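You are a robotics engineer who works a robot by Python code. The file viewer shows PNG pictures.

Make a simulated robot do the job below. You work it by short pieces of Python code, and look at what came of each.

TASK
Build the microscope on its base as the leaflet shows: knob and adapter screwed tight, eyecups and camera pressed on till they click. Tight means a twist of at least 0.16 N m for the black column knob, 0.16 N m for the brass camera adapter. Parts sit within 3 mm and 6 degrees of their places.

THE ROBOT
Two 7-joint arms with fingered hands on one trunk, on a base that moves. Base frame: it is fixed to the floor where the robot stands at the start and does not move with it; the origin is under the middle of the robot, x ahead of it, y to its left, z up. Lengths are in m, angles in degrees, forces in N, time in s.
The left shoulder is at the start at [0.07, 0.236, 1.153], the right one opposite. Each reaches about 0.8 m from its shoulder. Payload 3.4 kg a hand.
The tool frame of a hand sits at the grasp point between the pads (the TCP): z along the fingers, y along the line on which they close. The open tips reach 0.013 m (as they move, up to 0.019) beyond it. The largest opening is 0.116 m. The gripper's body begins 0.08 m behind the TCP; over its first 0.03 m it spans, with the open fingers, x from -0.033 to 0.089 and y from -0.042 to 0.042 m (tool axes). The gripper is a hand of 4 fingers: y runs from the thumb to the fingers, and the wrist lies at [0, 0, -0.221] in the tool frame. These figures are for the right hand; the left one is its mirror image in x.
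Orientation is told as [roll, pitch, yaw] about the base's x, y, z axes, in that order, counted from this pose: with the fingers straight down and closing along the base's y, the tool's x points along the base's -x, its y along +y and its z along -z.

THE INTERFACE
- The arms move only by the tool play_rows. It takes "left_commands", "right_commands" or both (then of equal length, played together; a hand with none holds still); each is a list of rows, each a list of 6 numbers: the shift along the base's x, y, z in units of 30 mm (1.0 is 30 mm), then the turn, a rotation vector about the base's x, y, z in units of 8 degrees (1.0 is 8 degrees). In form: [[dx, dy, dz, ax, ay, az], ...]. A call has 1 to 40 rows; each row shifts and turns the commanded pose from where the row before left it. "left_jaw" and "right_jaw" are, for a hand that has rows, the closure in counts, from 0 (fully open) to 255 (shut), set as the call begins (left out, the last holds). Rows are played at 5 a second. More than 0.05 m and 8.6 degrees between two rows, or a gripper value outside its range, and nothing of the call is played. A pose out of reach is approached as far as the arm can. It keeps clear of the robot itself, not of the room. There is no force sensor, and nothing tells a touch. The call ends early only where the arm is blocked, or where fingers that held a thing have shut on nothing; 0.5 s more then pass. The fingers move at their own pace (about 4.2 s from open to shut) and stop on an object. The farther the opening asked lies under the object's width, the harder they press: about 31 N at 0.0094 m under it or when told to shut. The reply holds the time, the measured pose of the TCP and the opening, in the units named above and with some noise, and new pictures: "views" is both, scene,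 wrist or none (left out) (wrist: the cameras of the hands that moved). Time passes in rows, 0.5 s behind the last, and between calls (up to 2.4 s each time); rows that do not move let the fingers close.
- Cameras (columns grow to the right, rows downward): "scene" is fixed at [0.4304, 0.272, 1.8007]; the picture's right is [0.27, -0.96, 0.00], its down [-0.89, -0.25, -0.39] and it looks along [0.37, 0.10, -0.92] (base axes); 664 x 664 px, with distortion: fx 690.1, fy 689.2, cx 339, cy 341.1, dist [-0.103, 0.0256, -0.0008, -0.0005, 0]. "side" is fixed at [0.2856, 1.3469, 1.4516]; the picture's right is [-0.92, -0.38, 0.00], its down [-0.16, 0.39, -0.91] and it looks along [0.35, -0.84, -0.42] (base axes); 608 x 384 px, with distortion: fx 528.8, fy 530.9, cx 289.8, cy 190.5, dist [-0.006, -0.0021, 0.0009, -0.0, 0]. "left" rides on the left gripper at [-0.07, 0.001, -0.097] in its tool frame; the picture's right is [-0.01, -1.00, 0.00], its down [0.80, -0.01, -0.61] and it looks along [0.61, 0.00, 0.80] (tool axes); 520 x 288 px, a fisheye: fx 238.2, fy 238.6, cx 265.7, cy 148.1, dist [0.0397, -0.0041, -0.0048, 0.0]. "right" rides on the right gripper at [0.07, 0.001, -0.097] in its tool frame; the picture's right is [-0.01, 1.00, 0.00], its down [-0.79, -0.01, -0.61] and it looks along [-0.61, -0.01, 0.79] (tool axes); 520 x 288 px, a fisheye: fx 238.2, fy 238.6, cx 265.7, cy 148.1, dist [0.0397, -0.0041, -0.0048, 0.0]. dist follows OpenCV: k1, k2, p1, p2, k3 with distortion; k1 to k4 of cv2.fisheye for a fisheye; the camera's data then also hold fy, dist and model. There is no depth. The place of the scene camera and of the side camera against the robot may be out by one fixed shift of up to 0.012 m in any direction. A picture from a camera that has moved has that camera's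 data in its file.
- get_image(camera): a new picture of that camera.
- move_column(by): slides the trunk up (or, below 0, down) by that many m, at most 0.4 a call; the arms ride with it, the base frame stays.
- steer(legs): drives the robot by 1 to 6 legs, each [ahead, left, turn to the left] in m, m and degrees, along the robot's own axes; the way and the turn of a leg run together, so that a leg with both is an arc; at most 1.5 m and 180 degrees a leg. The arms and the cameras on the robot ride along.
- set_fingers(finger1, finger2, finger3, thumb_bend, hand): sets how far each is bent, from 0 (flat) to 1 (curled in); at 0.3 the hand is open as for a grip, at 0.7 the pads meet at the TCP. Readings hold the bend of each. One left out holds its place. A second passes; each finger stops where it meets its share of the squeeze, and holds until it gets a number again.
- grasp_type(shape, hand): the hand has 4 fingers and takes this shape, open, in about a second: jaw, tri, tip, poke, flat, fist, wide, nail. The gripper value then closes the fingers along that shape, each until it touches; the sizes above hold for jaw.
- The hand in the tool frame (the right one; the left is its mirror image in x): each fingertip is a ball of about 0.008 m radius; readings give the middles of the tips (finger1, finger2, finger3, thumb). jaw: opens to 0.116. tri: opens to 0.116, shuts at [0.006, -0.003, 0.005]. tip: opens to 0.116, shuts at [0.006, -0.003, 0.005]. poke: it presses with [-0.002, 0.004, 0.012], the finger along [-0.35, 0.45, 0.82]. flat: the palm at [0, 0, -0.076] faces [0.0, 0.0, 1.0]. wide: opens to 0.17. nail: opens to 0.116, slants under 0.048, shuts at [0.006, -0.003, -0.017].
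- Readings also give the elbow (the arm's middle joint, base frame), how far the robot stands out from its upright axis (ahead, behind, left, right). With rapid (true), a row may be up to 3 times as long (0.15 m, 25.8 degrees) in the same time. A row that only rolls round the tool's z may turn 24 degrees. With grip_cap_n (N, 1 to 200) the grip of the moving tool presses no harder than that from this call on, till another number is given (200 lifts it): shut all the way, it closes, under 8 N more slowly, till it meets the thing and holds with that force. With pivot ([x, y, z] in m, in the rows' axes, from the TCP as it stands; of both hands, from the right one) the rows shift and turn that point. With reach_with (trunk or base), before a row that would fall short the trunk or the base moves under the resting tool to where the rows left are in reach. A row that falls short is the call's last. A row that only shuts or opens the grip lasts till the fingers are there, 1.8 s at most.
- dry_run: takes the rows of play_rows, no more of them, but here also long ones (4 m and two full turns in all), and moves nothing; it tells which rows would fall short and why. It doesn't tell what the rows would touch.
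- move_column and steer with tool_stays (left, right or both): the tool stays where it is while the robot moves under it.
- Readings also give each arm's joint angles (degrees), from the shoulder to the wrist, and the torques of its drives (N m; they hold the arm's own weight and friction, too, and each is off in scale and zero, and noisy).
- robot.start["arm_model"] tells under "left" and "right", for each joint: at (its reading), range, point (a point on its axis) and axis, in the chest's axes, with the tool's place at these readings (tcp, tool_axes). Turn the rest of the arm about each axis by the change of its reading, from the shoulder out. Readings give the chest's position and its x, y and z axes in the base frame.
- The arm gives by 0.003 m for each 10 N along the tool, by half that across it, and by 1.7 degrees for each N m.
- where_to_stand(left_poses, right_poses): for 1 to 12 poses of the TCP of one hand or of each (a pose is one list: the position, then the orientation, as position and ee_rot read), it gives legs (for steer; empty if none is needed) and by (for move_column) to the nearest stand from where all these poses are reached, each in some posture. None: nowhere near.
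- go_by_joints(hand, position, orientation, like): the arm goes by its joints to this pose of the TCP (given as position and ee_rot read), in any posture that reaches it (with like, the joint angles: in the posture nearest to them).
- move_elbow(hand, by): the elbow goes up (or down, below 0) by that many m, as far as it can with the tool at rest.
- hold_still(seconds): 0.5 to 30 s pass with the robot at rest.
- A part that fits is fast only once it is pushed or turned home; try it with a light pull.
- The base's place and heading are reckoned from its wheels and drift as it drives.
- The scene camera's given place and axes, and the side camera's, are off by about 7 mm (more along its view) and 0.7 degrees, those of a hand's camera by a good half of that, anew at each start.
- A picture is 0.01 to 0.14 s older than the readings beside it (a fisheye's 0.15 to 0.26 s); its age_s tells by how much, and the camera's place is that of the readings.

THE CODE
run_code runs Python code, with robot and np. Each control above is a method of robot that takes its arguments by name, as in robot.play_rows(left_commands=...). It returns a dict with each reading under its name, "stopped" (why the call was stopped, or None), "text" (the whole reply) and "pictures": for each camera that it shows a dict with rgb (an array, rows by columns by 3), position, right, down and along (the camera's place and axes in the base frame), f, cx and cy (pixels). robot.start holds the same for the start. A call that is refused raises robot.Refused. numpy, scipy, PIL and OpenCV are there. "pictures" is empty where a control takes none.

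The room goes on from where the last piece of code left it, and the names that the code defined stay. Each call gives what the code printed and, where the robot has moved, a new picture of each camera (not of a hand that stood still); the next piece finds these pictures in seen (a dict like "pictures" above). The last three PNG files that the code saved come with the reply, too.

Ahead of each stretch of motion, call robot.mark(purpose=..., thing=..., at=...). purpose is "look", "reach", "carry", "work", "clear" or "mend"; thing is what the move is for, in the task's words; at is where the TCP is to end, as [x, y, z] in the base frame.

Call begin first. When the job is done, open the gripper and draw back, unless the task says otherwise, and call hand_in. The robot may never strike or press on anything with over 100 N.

Request:
begin()

```text
The code runs in /workdir/runs/start0.
t: 0.0
left_position: [0.3434, 0.4192, 1.055]
left_ee_rot: [-0.1, 0.1, 0.1]
left_width: 0.1158
left_shape: jaw
left_bend: [0.3, 0.3, 0.3, 0.3]
left_fingertips: [[-0.0194, 0.0655, 0.0047], [0.0189, 0.0665, 0.005], [0.0197, -0.0656, 0.0042], [-0.0191, -0.0653, 0.0044]]
left_joint angles: [-28.9, 84.6, 55.4, 117.7, 98.4, -115.4, 115.8]
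left_joint torques: [5.6, 7.27, 5.1, -0.51, 0.07, 0.03, -0.07]
left_elbow: [0.0832, 0.5115, 1.1418]
right_position: [0.462, 0.0115, 1.0676]
right_ee_rot: [0.0, 0.1, 0.0]
right_width: 0.116
right_shape: jaw
right_bend: [0.3, 0.3, 0.3, 0.3]
right_fingertips: [[0.0196, 0.0663, 0.0058], [-0.0193, 0.0661, 0.0043], [-0.0193, -0.0662, 0.0053], [0.0194, -0.0657, 0.0045]]
right_joint angles: [89.7, 6.9, -64.2, 79.7, 84.7, -115.3, -18.4]
right_joint torques: [12.94, -1.04, 6.19, -0.12, 0.09, -0.14, 0.07]
right_elbow: [0.344, -0.2428, 1.1634]
trunk travel left (down, up): [-0.66, 0.28]
robot x, y, heading: [-0.0002, -0.0008, 0.0]
stands out: [0.507, 0.263, 0.575, 0.312]
chest position: [0.0025, 0.0025, 1.1536]
chest axes: [[1.0, 0.0, -0.0024], [0.0, 1.0, -0.0016], [0.0024, 0.0016, 1.0]]
at 0 s; pictures: scene, right, left, side
```

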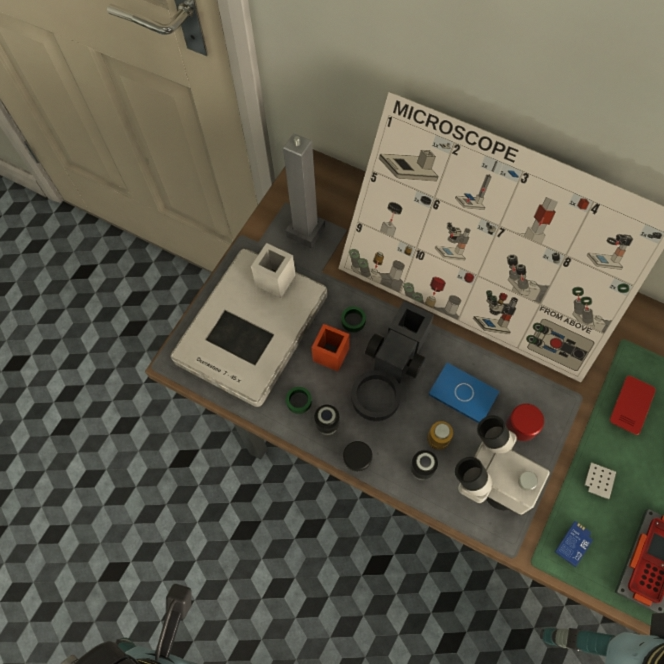

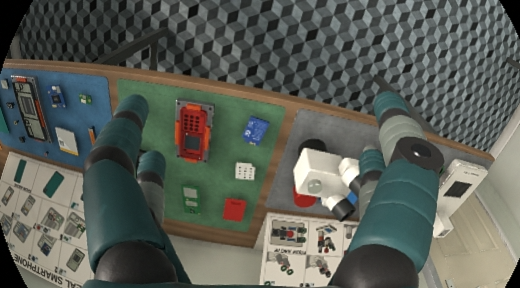

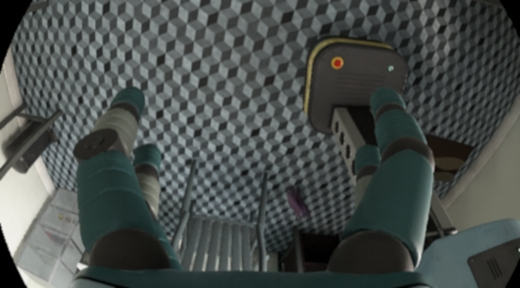

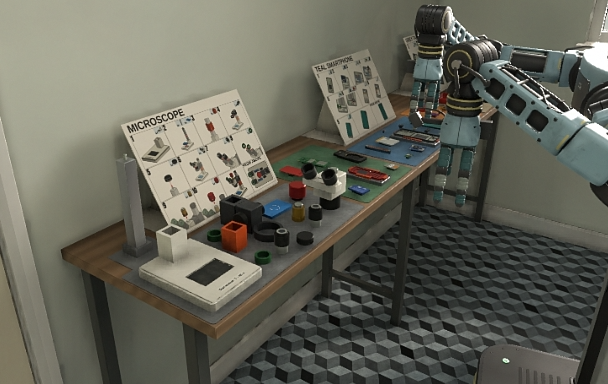

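```python
import cv2, json
from PIL import Image
S=robot.start
print(S.keys())
for k,v in S['pictures'].items():
    print(k,{a:(b if a!='rgb' else b.shape) for a,b in v.items()})
print(json.dumps(S['arm_model'],default=lambda x:np.array(x).tolist()))
def crop(rgb,x0,y0,x1,y1,s,name):
    im=cv2.resize(np.ascontiguousarray(rgb[y0:y1,x0:x1]),None,fx=s,fy=s,interpolation=cv2.INTER_CUBIC)
    Image.fromarray(im).save(name)
sc=S['pictures']['scene']['rgb']
crop(sc,330,85,664,390,4,'a.png')
crop(sc,150,120,580,540,3,'b.png')
crop(S['pictures']['side']['rgb'],100,80,380,330,5,'c.png')
```

```text
dict_keys(['stopped', 'text', 't', 'left_position', 'left_ee_rot', 'left_width', 'left_shape', 'left_bend', 'left_fingertips', 'left_joint angles', 'left_joint torques', 'left_elbow', 'right_position', 'right_ee_rot', 'right_width', 'right_shape', 'right_bend', 'right_fingertips', 'right_joint angles', 'right_joint torques', 'right_elbow', 'trunk travel left (down, up)', 'robot x, y, heading', 'stands out', 'chest position', 'chest axes', 'pictures', 'arm_model'])
scene {'position': array([0.4304, 0.272 , 1.8007]), 'right': array([ 0.2665, -0.9638,  0.    ]), 'down': array([-0.8893, -0.2459, -0.3857]), 'along': array([ 0.3717,  0.1028, -0.9226]), 'f': 690.1, 'cx': 339.0, 'cy': 341.1, 'fy': 689.2, 'dist': array([-0.103 ,  0.0256, -0.0008, -0.0005,  0.    ]), 'model': 'radial', 'age_s': 0.04, 'rgb': (664, 664, 3)}
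right {'position': array([0.3921, 0.011 , 1.166 ]), 'right': array([ 0.0085,  1.    , -0.0023]), 'down': array([ 0.7951, -0.0053,  0.6063]), 'along': array([ 0.6063, -0.007 , -0.7952]), 'f': 238.2, 'cx': 265.7, 'cy': 148.1, 'fy': 238.6, 'dist': array([ 0.0397, -0.0041, -0.0048,  0.    ]), 'model': 'fisheye', 'age_s': 0.232, 'rgb': (288, 520, 3)}
left {'position': array([0.4134, 0.4207, 1.1514]), 'right': array([ 0.0094, -1.    ,  0.0023]), 'down': array([-0.7933, -0.006 ,  0.6088]), 'along': array([-0.6088, -0.0076, -0.7933]), 'f': 238.2, 'cx': 265.7, 'cy': 148.1, 'fy': 238.6, 'dist': array([ 0.0397, -0.0041, -0.0048,  0.    ]), 'model': 'fisheye', 'age_s': 0.21, 'rgb': (288, 520, 3)}
side {'position': array([0.2856, 1.3469, 1.4516]), 'right': array([-0.9245, -0.3812,  0.    ]), 'down': array([-0.1613,  0.3912, -0.906 ]), 'along': array([ 0.3454, -0.8376, -0.4232]), 'f': 528.8, 'cx': 289.8, 'cy': 190.5, 'fy': 530.9, 'dist': array([-0.006 , -0.0021,  0.0009, -0.    ,  0.    ]), 'model': 'radial', 'age_s': 0.043, 'rgb': (384, 608, 3)}
{"left": {"at": [-28.93, 84.62, 55.41, 117.65, 98.38, -115.43, 115.83], "range": [[-66.0, 170.0], [-23.0, 147.0], [-147.0, 147.0], [2.0, 144.0], [-164.0, 164.0], [-115.0, 115.0], [-172.0, 172.0]], "point": [[0.0673, 0.1673, 0.0005], [0.0673, 0.2342, 0.0006], [0.0636, 0.3159, -0.006], [0.0805, 0.5087, -0.0086], [0.17, 0.4967, 0.0371], [0.3375, 0.4153, 0.1262], [0.3377, 0.4155, 0.0712]], "axis": [[0.0, -1.0, -0.0016], [0.8764, 0.0008, -0.4816], [0.0452, -0.9957, 0.0805], [0.4491, -0.0518, -0.892], [-0.8113, 0.3944, -0.4315], [-0.4356, -0.9001, -0.0037], [-0.0036, -0.0023, 1.0]], "slides": [false, false, false, false, false, false, false], "tcp": [0.3383, 0.4159, -0.0952], "tool_axes": [[-1.0, -0.0001, -0.0036], [-0.0001, 1.0, 0.0023], [0.0036,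 0.0023, -1.0]]}, "right": {"at": [89.7, 6.89, -64.18, 79.7, 84.68, -115.26, -18.44], "range": [[-66.0, 170.0], [-23.0, 147.0], [-147.0, 147.0], [2.0, 144.0], [-164.0, 164.0], [-115.0, 115.0], [-172.0, 172.0]], "point": [[0.0673, -0.1711, 0.0], [0.0673, -0.238, -0.0001], [0.1487, -0.2478, -0.0004], [0.3419, -0.2452, 0.0116], [0.3971, -0.1699, 0.0509], [0.4559, 0.007, 0.1395], [0.4561, 0.0071, 0.0845]], "axis": [[0.0, -1.0, -0.0016], [-0.0028, 0.0016, -1.0], [0.9928, -0.12, -0.003], [-0.0497, -0.4338, 0.8996], [0.285, 0.8571, 0.4291], [0.9485, -0.3167, 0.0027], [0.0034, 0.0016, -1.0]], "slides": [false, false, false, false, false, false, false], "tcp": [0.4566, 0.0074, -0.082], "tool_axes": [[-1.0, 0.0004, -0.0034], [0.0004, 1.0, 0.0016], [0.0034, 0.0016, -1.0]]}}
at 0 s; pictures: a.png, b.png, c.png
```

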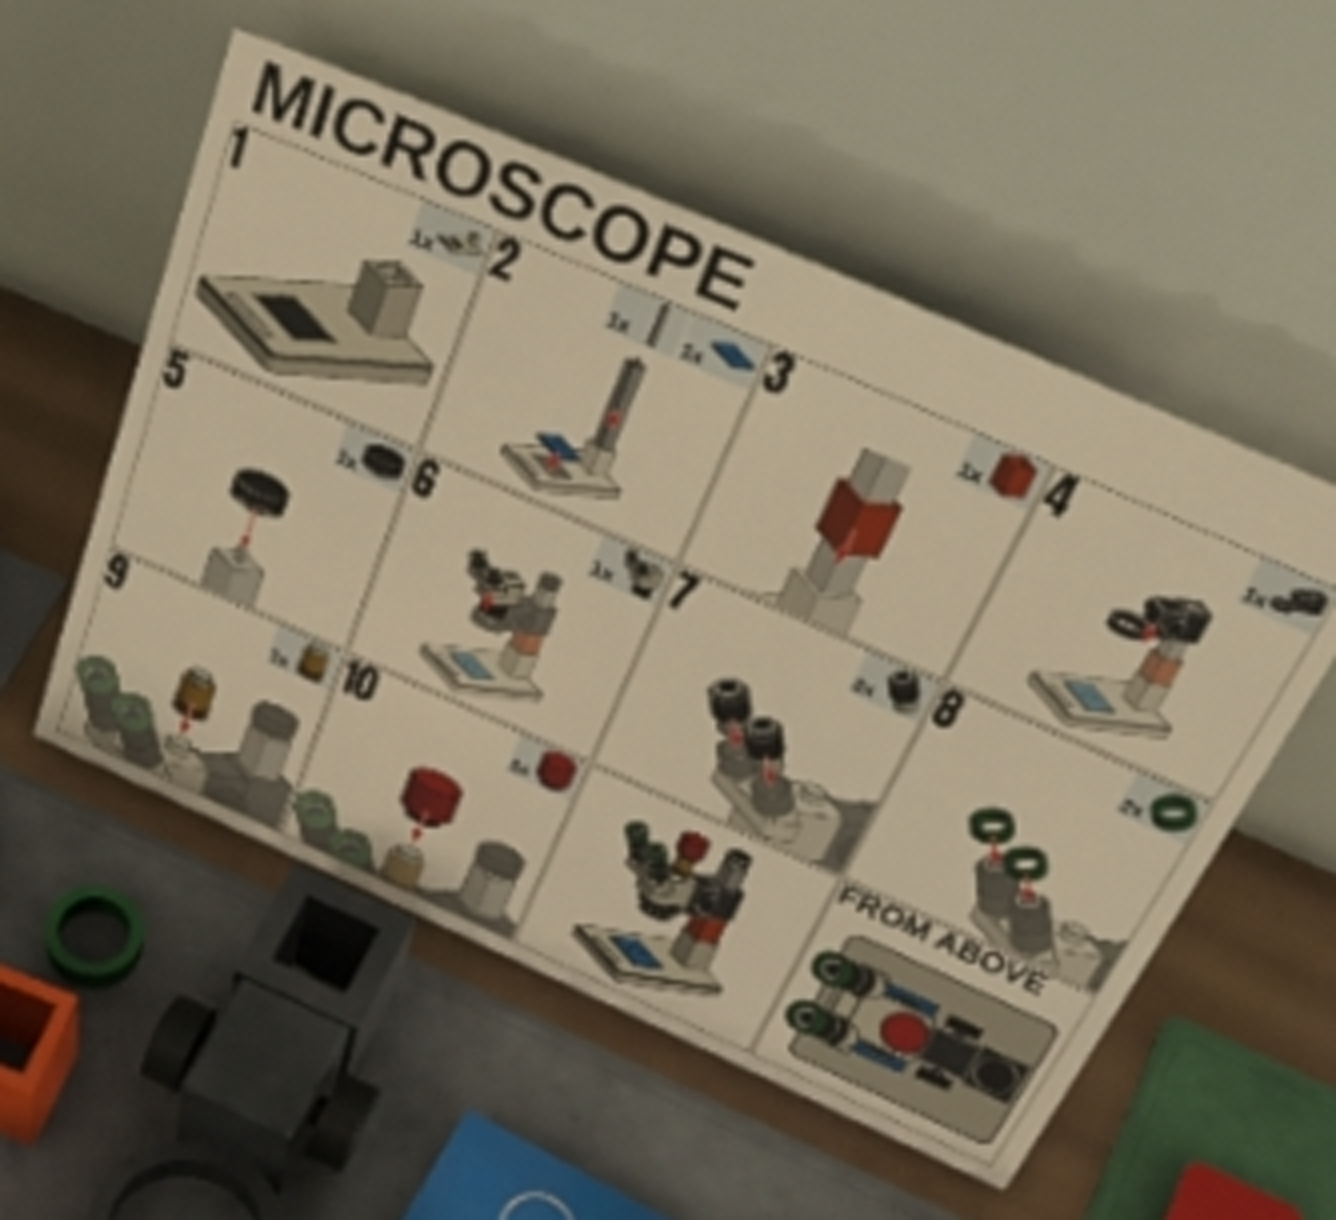

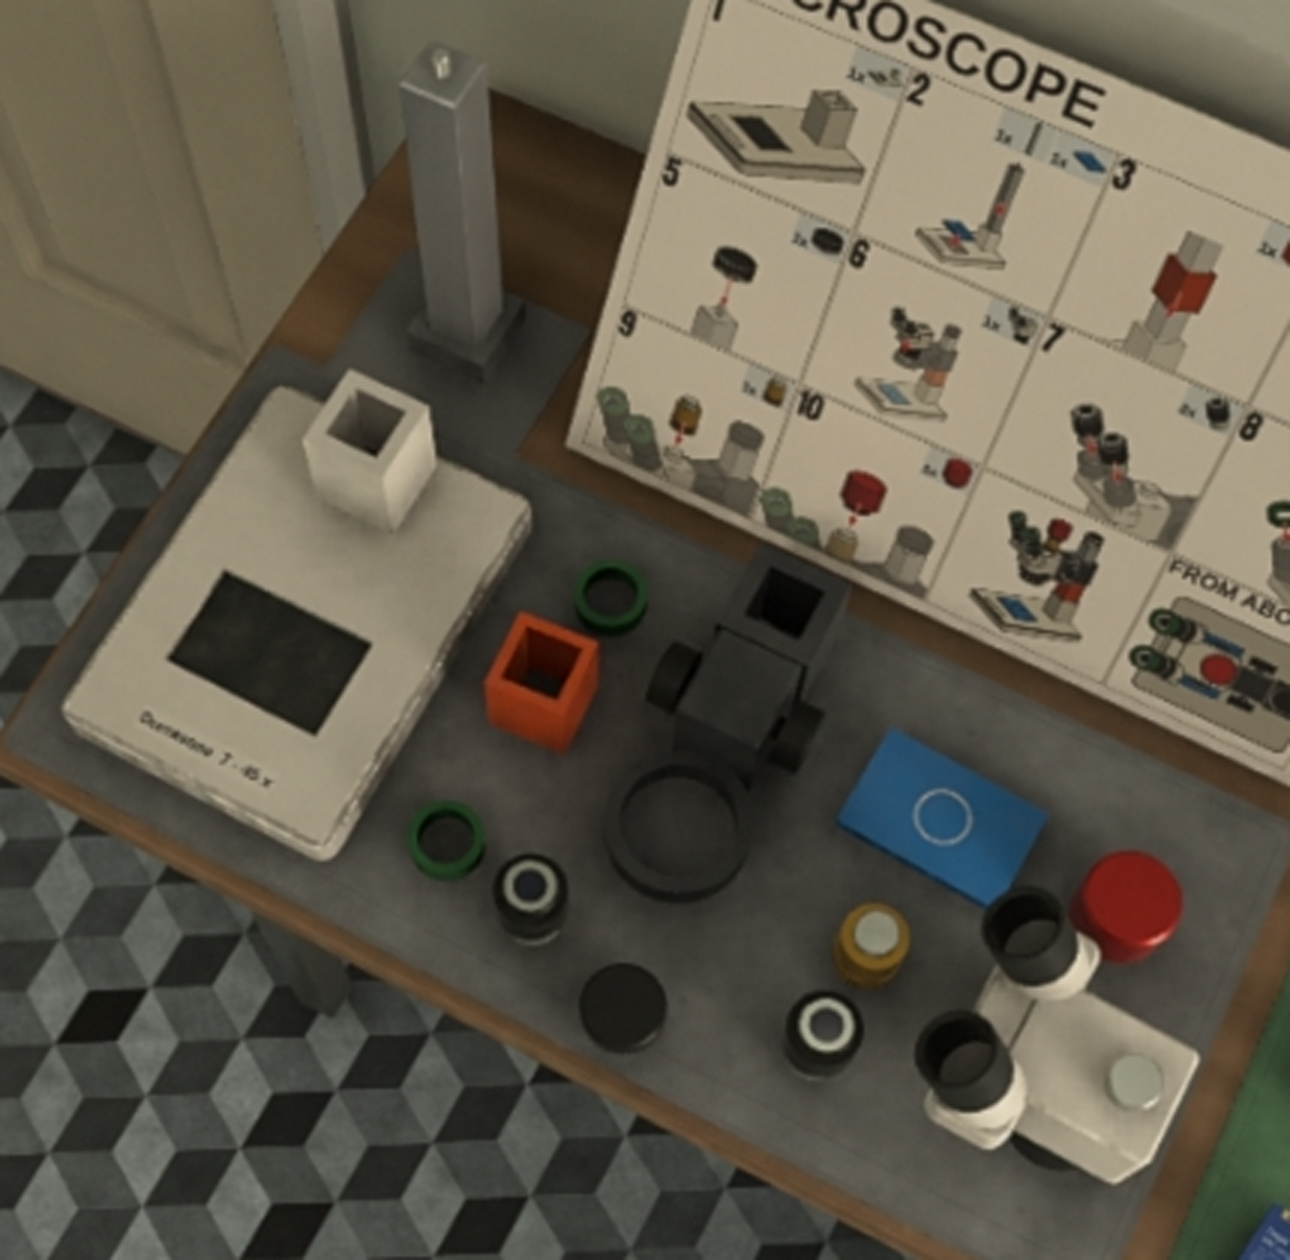

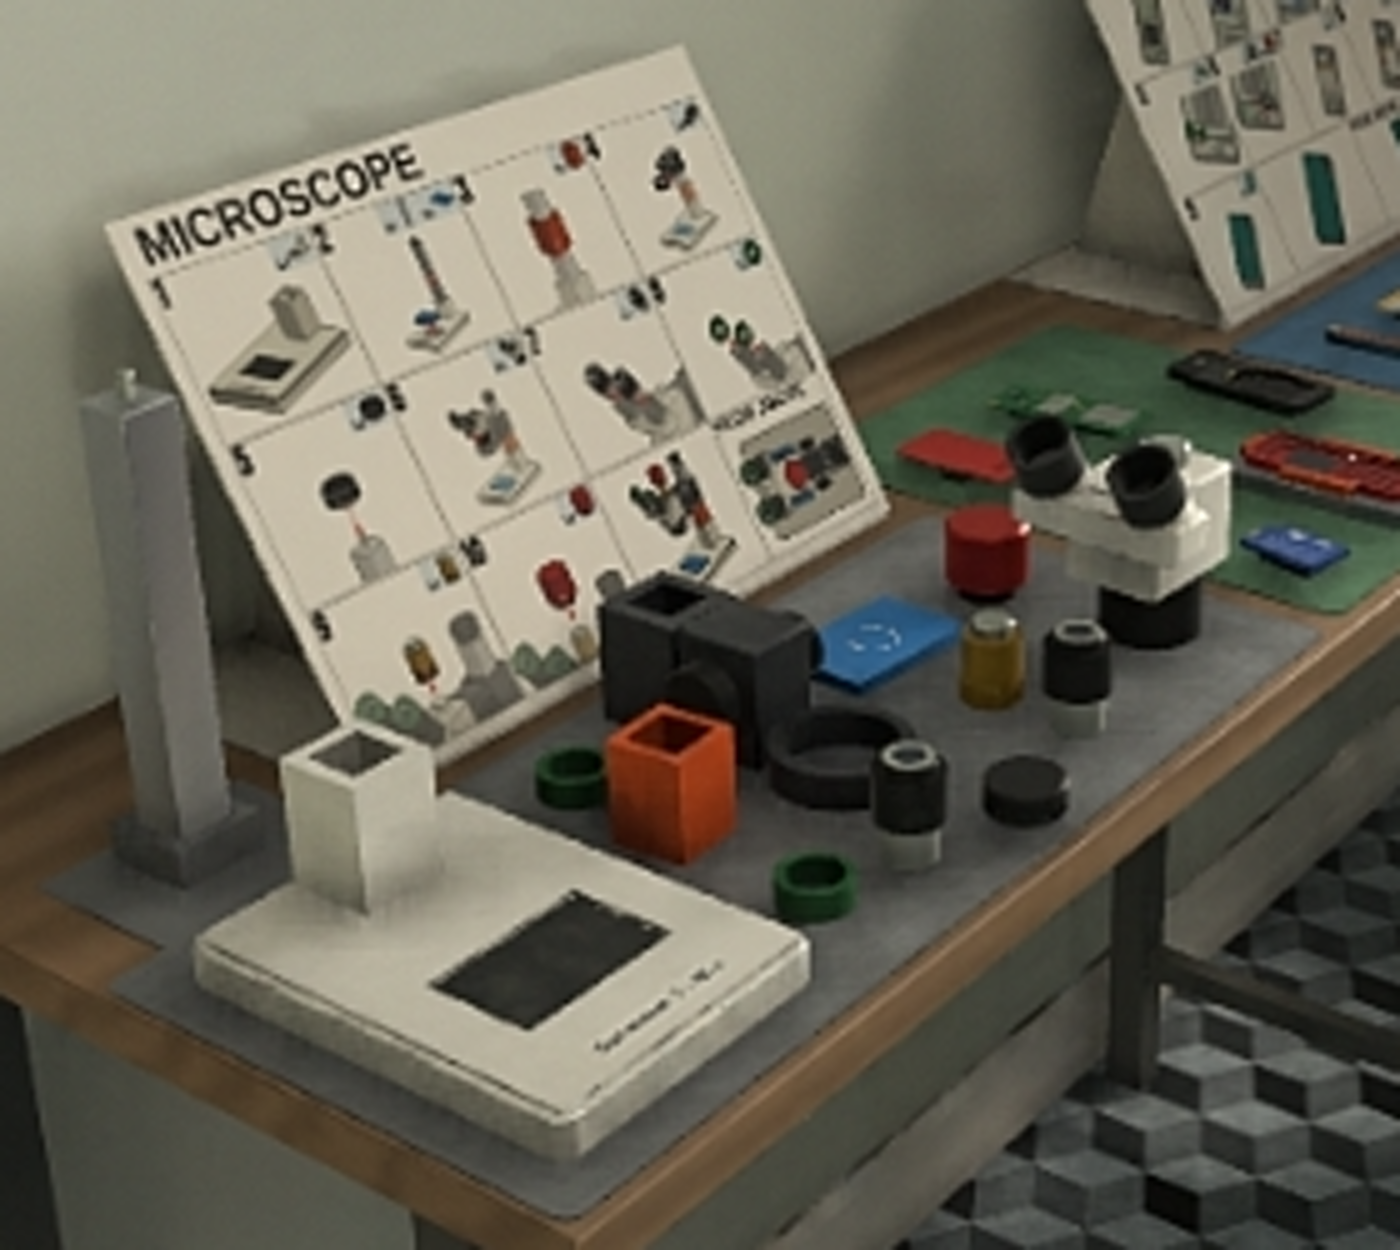

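```python
import time
def grab(cam,n=8):
    acc=None
    for i in range(n):
        r=robot.get_image(camera=cam)
        p=r['pictures'][cam]
        acc=p['rgb'].astype(np.float32) if acc is None else acc+p['rgb']
    q=dict(p); q['rgbf']=acc/n; q['rgb']=np.clip(acc/n+0.5,0,255).astype(np.uint8); q['r']=r
    return q
t0=time.time()
sc0=grab('scene',12); sd0=grab('side',12); rt0=grab('right',8)
print(time.time()-t0, sc0['r']['text'])
# rectify leaflet
src=np.float32([[388.5,92.5],[700,218],[581,382],[339,269]])
def enh(im,g=0.75):
    return (255*(np.clip(im,0,255)/255.)**g).astype(np.uint8)
def crop(rgb,x0,y0,x1,y1,s,name,g=1.0):
    im=cv2.resize(np.ascontiguousarray(rgb[y0:y1,x0:x1]).astype(np.float32),None,fx=s,fy=s,interpolation=cv2.INTER_LANCZOS4)
    Image.fromarray(enh(im,g)).save(name)
crop(sc0['rgbf'],340,105,520,315,6,'a.png',0.8)
crop(sc0['rgbf'],465,175,664,385,6,'b.png',0.8)
crop(rt0['rgbf'],250,110,500,288,5,'c.png',0.8)
```

```text
23.988253831863403 taken
at 0 s; pictures: a.png, b.png, c.png
```

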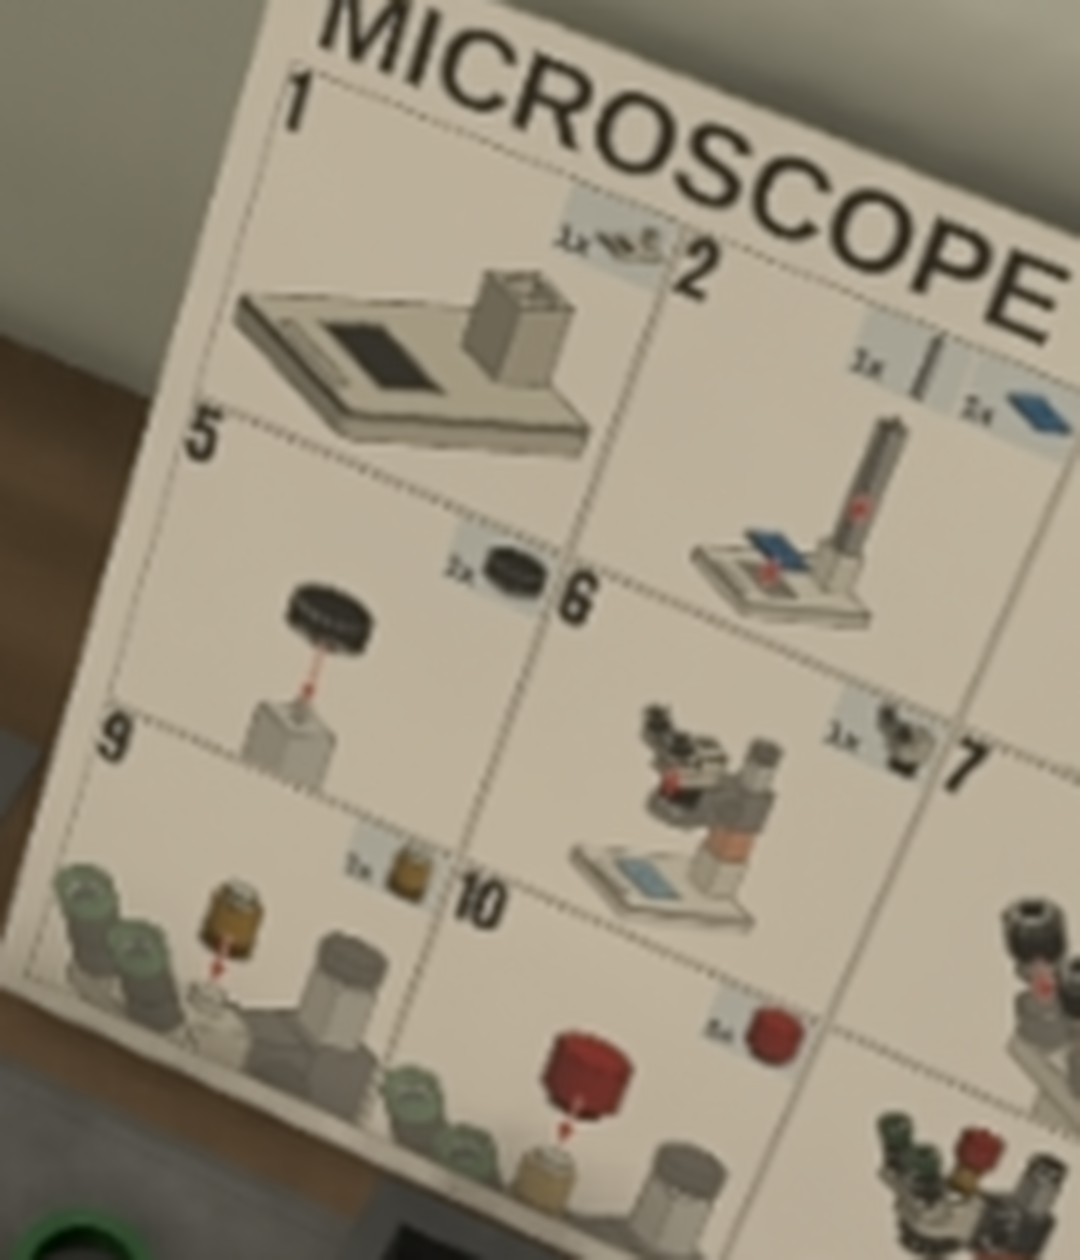

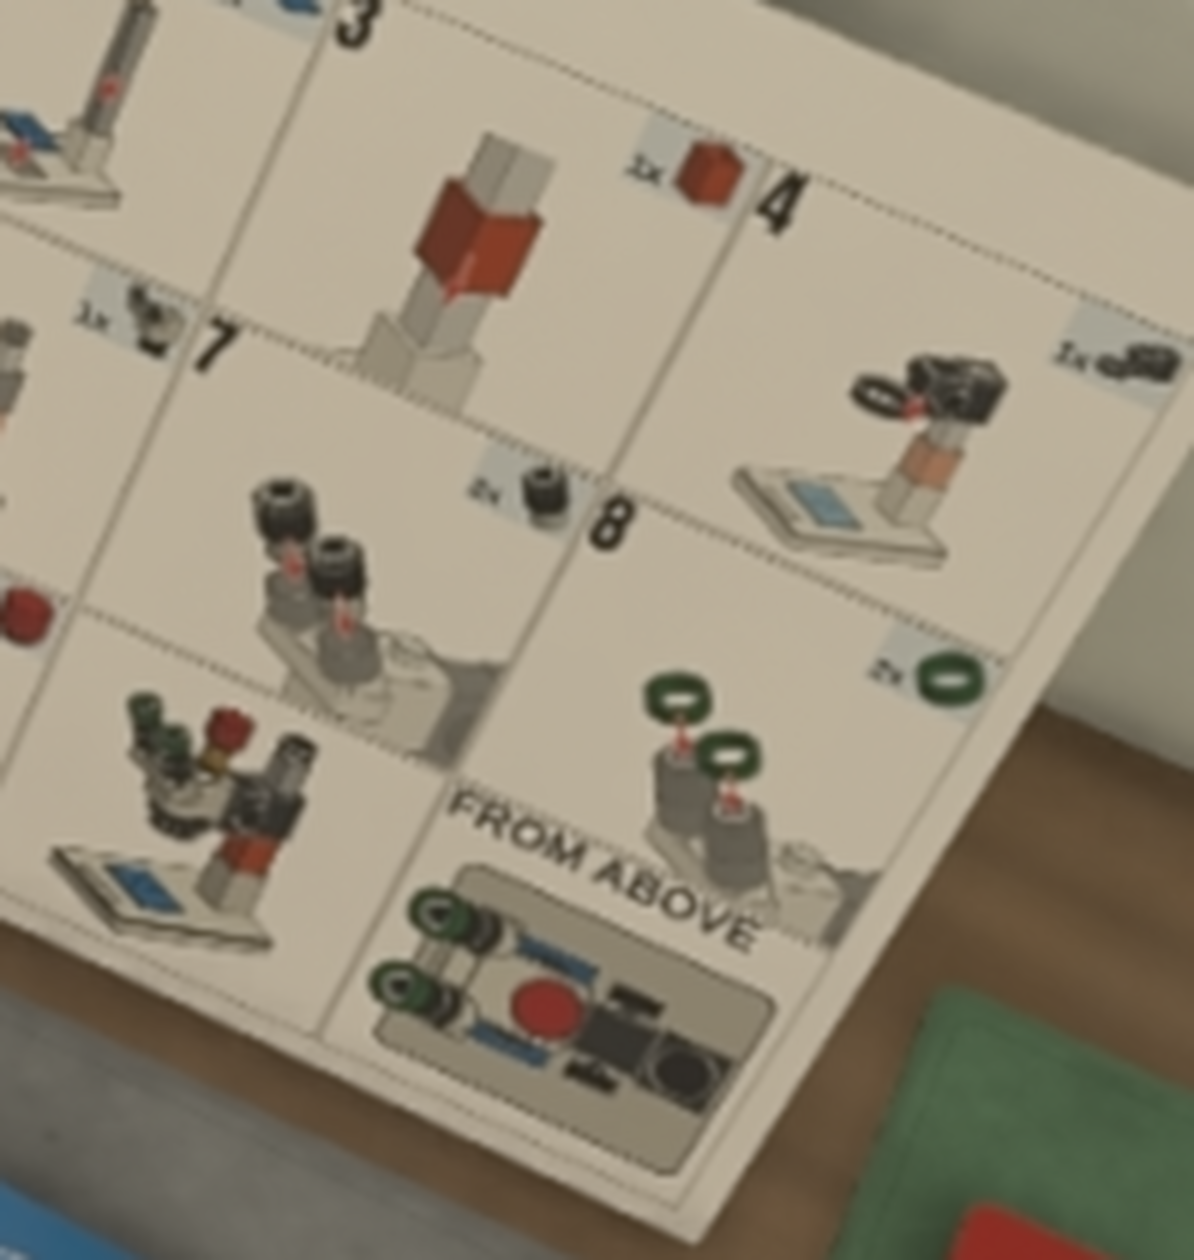

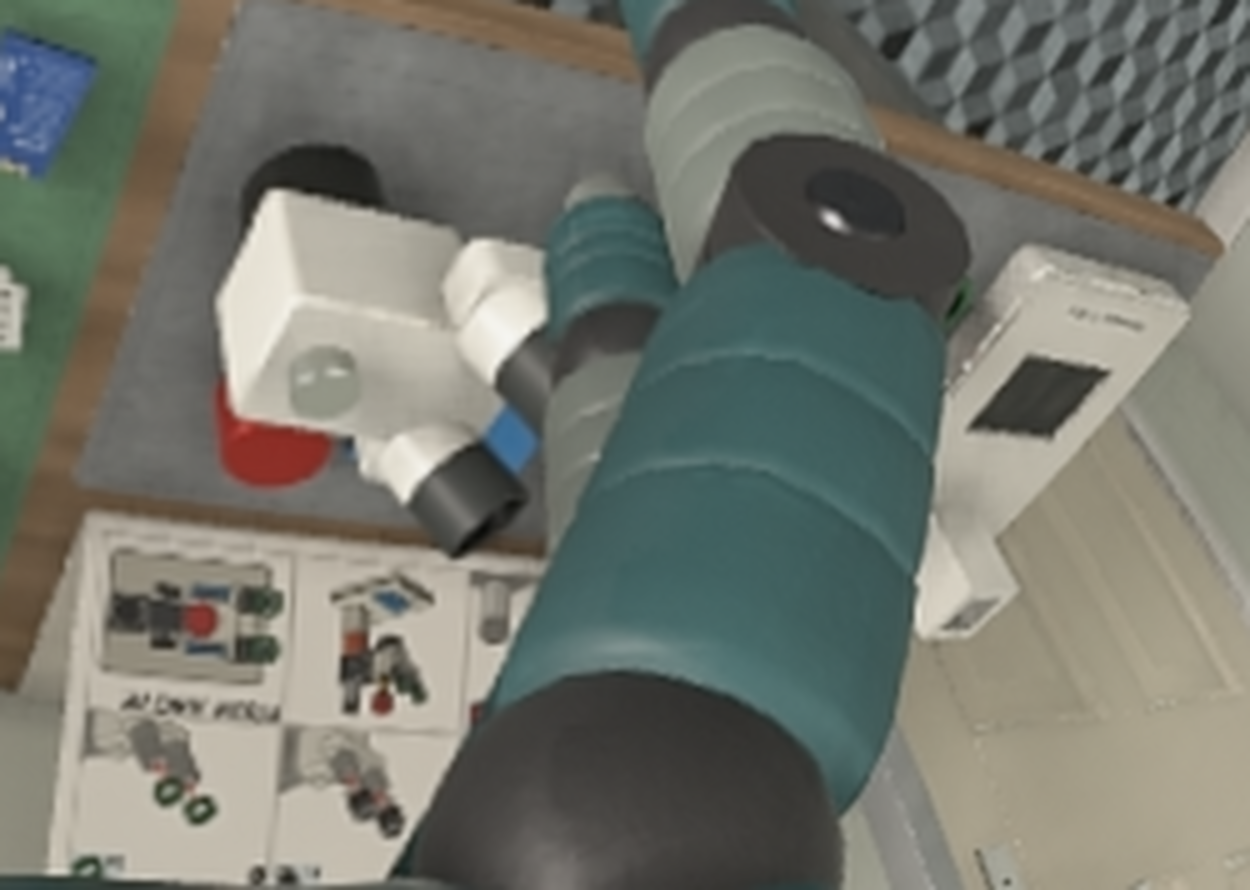

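```python
lib = r'''
import numpy as np, cv2
from PIL import Image, ImageDraw
from scipy.spatial.transform import Rotation as Rot
from scipy.optimize import least_squares
def camR(c):
    R=np.array([c['right'],c['down'],c['along']],float).T
    u,s,vt=np.linalg.svd(R); return u@vt
def proj_c(c,Pc):
    Pc=np.atleast_2d(Pc); d=c['dist']
    if c['model']=='fisheye':
        r=np.hypot(Pc[:,0],Pc[:,1])+1e-12; th=np.arctan2(r,Pc[:,2])
        td=th*(1+d[0]*th**2+d[1]*th**4+d[2]*th**6+d[3]*th**8)
        x=Pc[:,0]/r*td; y=Pc[:,1]/r*td
    else:
        a=Pc[:,0]/Pc[:,2]; b=Pc[:,1]/Pc[:,2]; r2=a*a+b*b
        k=1+d[0]*r2+d[1]*r2**2+d[4]*r2**3
        x=a*k+2*d[2]*a*b+d[3]*(r2+2*a*a); y=b*k+d[2]*(r2+2*b*b)+2*d[3]*a*b
    return np.c_[c['f']*x+c['cx'],c['fy']*y+c['cy']]
def proj(c,P):
    P=np.asarray(P,float); one=P.ndim==1
    uv=proj_c(c,(np.atleast_2d(P)-c['position'])@camR(c))
    return uv[0] if one else uv
def ray_c(c,uv):
    uv=np.atleast_2d(np.asarray(uv,float)); d=np.asarray(c['dist'],float)
    if c['model']=='fisheye':
        x=(uv[:,0]-c['cx'])/c['f']; y=(uv[:,1]-c['cy'])/c['fy']; td=np.hypot(x,y)+1e-12; th=td.copy()
        for i in range(20): th=td/(1+d[0]*th**2+d[1]*th**4+d[2]*th**6+d[3]*th**8)
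        return np.c_[np.sin(th)*x/td,np.sin(th)*y/td,np.cos(th)]
    x0=(uv[:,0]-c['cx'])/c['f']; y0=(uv[:,1]-c['cy'])/c['fy']; a=x0.copy(); b=y0.copy()
    for i in range(20):
        r2=a*a+b*b; k=1+d[0]*r2+d[1]*r2**2+d[4]*r2**3
        a,b=(x0-2*d[2]*a*b-d[3]*(r2+2*a*a))/k,(y0-d[2]*(r2+2*b*b)-2*d[3]*a*b)/k
    v=np.c_[a,b,np.ones(len(a))]; return v/np.linalg.norm(v,axis=1)[:,None]
def ray(c,uv):
    one=np.asarray(uv).ndim==1; v=ray_c(c,uv)@camR(c).T
    return v[0] if one else v
def onz(c,uv,z):
    v=ray(c,uv); t=(z-c['position'][2])/v[...,2]
    return c['position']+v*np.asarray(t)[...,None]
def tri(obs):
    A=np.zeros((3,3)); b=np.zeros(3)
    for c,uv in obs:
        v=ray(c,uv); M=np.eye(3)-np.outer(v,v); A+=M; b+=M@c['position']
    P=np.linalg.solve(A,b)
    r=least_squares(lambda P:np.concatenate([proj(c,P)-uv for c,uv in obs]),P)
    return r.x,r.fun
def enh(im,g=0.75):
    return (255*(np.clip(im,0,255)/255.)**g).astype(np.uint8)
def view(c,x0,y0,x1,y1,s,name=None,g=0.8,grid=10,pts=None,lines=None,gain=1.0,px=None):
    rgb=c.get('rgbf',c['rgb']); H,W=rgb.shape[:2]
    x0=int(max(0,x0));y0=int(max(0,y0));x1=int(min(W,x1));y1=int(min(H,y1))
    im=cv2.resize(np.ascontiguousarray(rgb[y0:y1,x0:x1]).astype(np.float32),None,fx=s,fy=s,interpolation=cv2.INTER_CUBIC)
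    I=Image.fromarray(enh(im*gain,g)); D=ImageDraw.Draw(I,'RGBA')
    T=lambda u,v:((u-x0+0.5)*s-0.5,(v-y0+0.5)*s-0.5)
    if grid:
        for u in range(-(-x0//grid)*grid,x1,grid):
            a=T(u,0)[0]; D.line([(a,0),(a,8)],fill=(255,255,0,255)); D.text((a+2,8),str(u),fill=(255,255,0,255))
            for v in range(-(-y0//grid)*grid,y1,grid):
                b=T(0,v)[1]; D.rectangle([a-0.5,b-0.5,a+0.5,b+0.5],fill=(0,255,255,220))
        for v in range(-(-y0//grid)*grid,y1,grid):
            b=T(0,v)[1]; D.line([(0,b),(8,b)],fill=(255,255,0,255)); D.text((10,b-5),str(v),fill=(255,255,0,255))
    if lines is not None:
        for L in lines:
            col=(255,0,255,200)
            if isinstance(L,tuple): L,col=L
            uv=proj(c,np.asarray(L)); D.line([T(*p) for p in uv],fill=col,width=1)
    Q=[]
    if pts is not None: Q+=list(proj(c,np.atleast_2d(pts)))
    for p in Q:
        a,b=T(*p); D.line([(a-5,b),(a+5,b)],fill=(255,0,0,255)); D.line([(a,b-5),(a,b+5)],fill=(255,0,0,255))
    if px is not None:
        for p in px:
            a,b=T(*p); D.rectangle([a-1,b-1,a+1,b+1],fill=(0,255,0,255))
    if name: I.save(name)
    return I
def hcat(ims,name):
    W=sum(i.width for i in ims); H=max(i.height for i in ims); O=Image.new('RGB',(W,H)); x=0
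    for i in ims: O.paste(i,(x,0)); x+=i.width
    O.save(name); return O
def vcat(ims,name):
    W=max(i.width for i in ims); H=sum(i.height for i in ims); O=Image.new('RGB',(W,H)); y=0
    for i in ims: O.paste(i,(0,y)); y+=i.height
    O.save(name); return O
R0=np.diag([-1.,1.,-1.])
def rpyR(rpy): return Rot.from_euler('xyz',rpy,degrees=True).as_matrix()@R0
def Rrpy(R): return Rot.from_matrix(R@R0).as_euler('xyz',degrees=True)
def Rz(a): return Rot.from_euler('z',a,degrees=True).as_matrix()
def Ry(a): return Rot.from_euler('y',a,degrees=True).as_matrix()
def Rx(a): return Rot.from_euler('x',a,degrees=True).as_matrix()
'''
open('lib.py','w').write(lib); exec(lib)
np.set_printoptions(precision=4,suppress=True,linewidth=160)
view(sc0,140,230,340,420,7,'a.png')
view(sd0,110,200,290,340,8,'b.png')
view(sc0,270,120,350,260,9,'c.png')
```

```text
at 0 s; pictures: a.png, b.png, c.png
```

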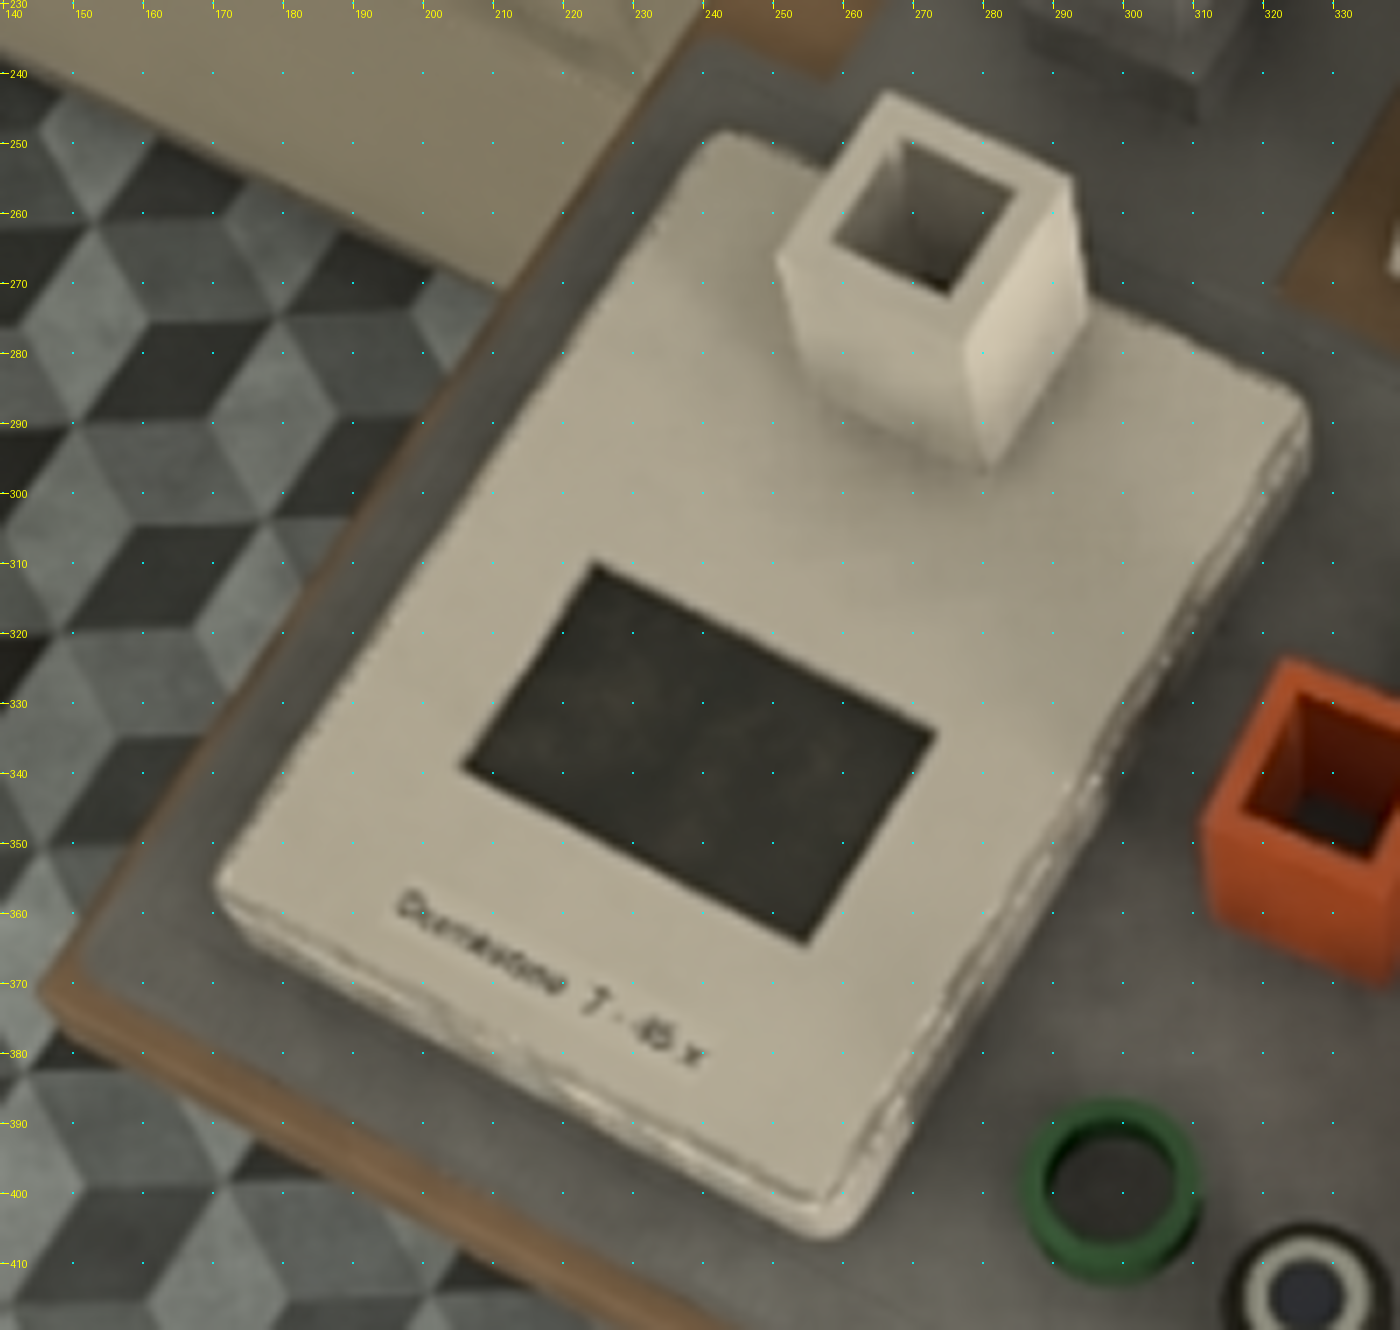

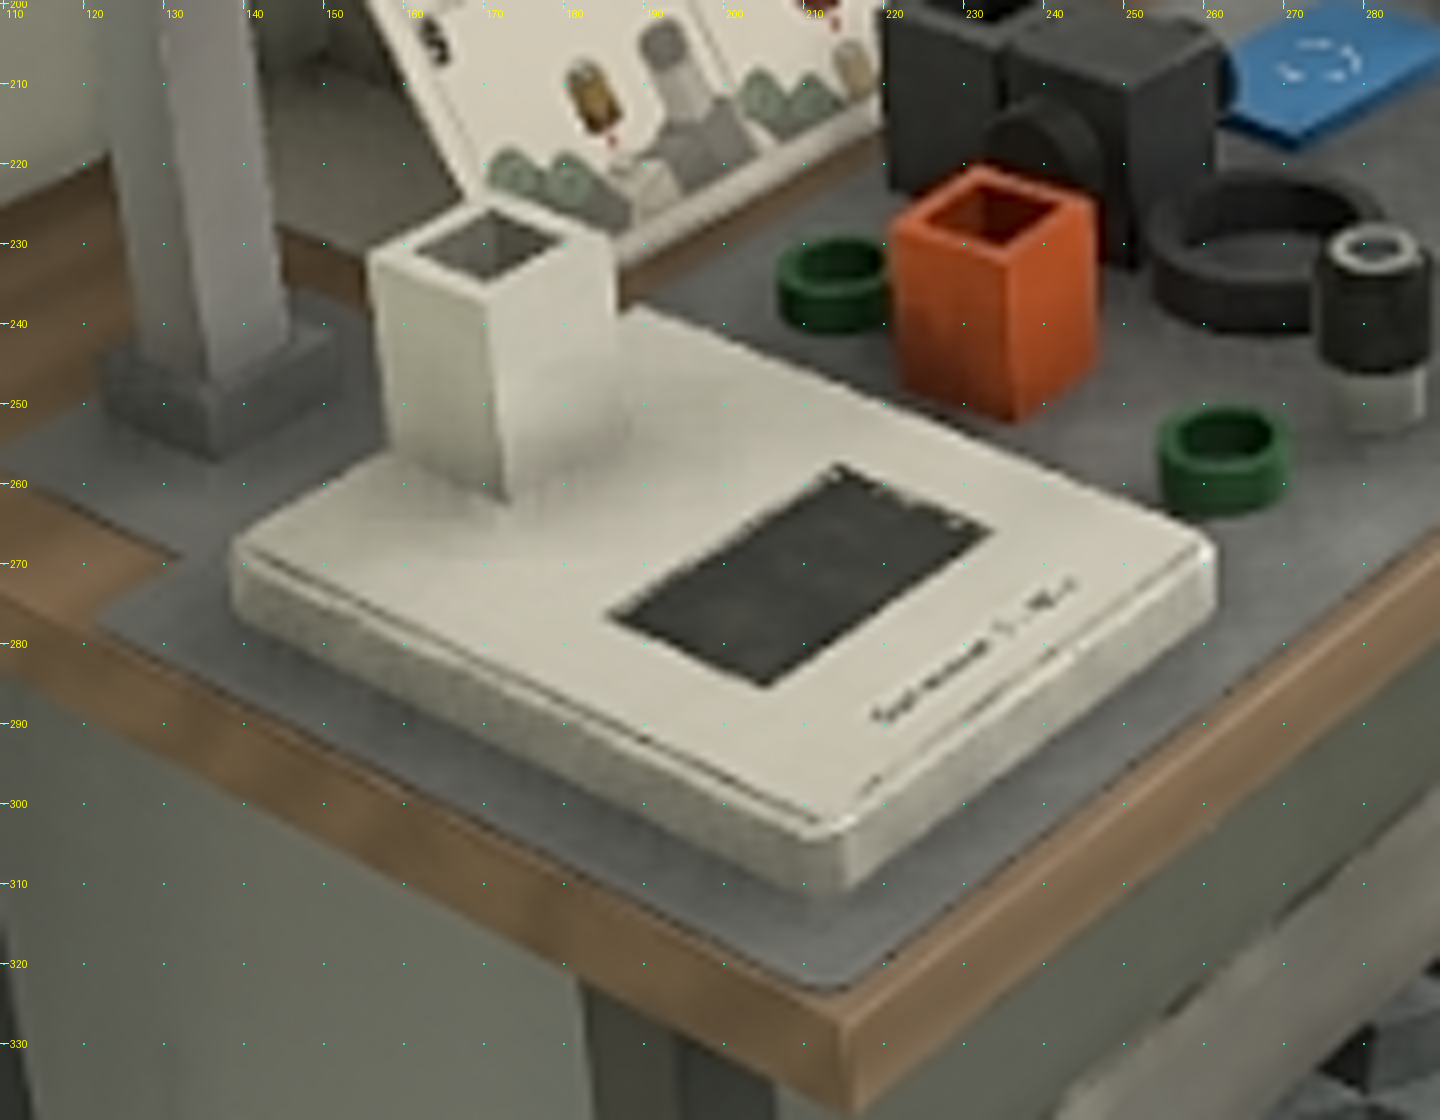

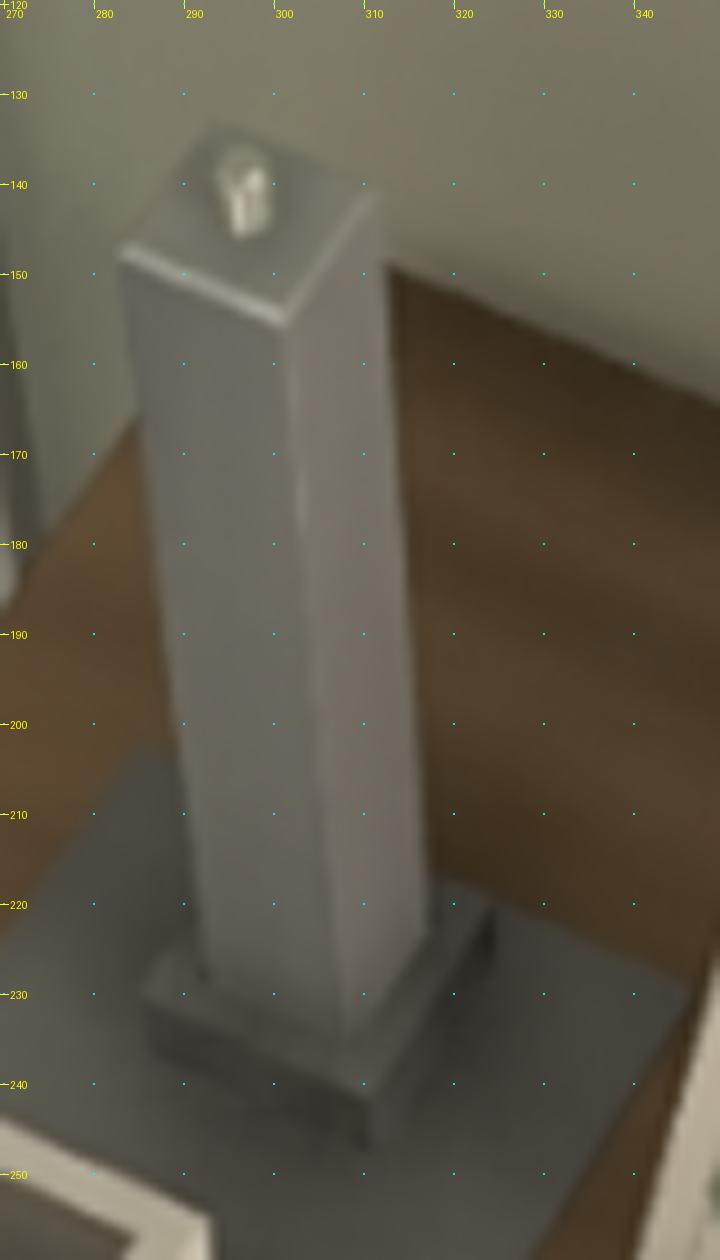

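```python
view(sc0,275,295,445,480,7,'a.png',g=0.6)
view(sc0,400,350,570,530,7,'b.png',g=0.7)
view(sd0,195,150,365,280,8,'c.png',g=0.65)
```

```text
at 0 s; pictures: a.png, b.png, c.png
```

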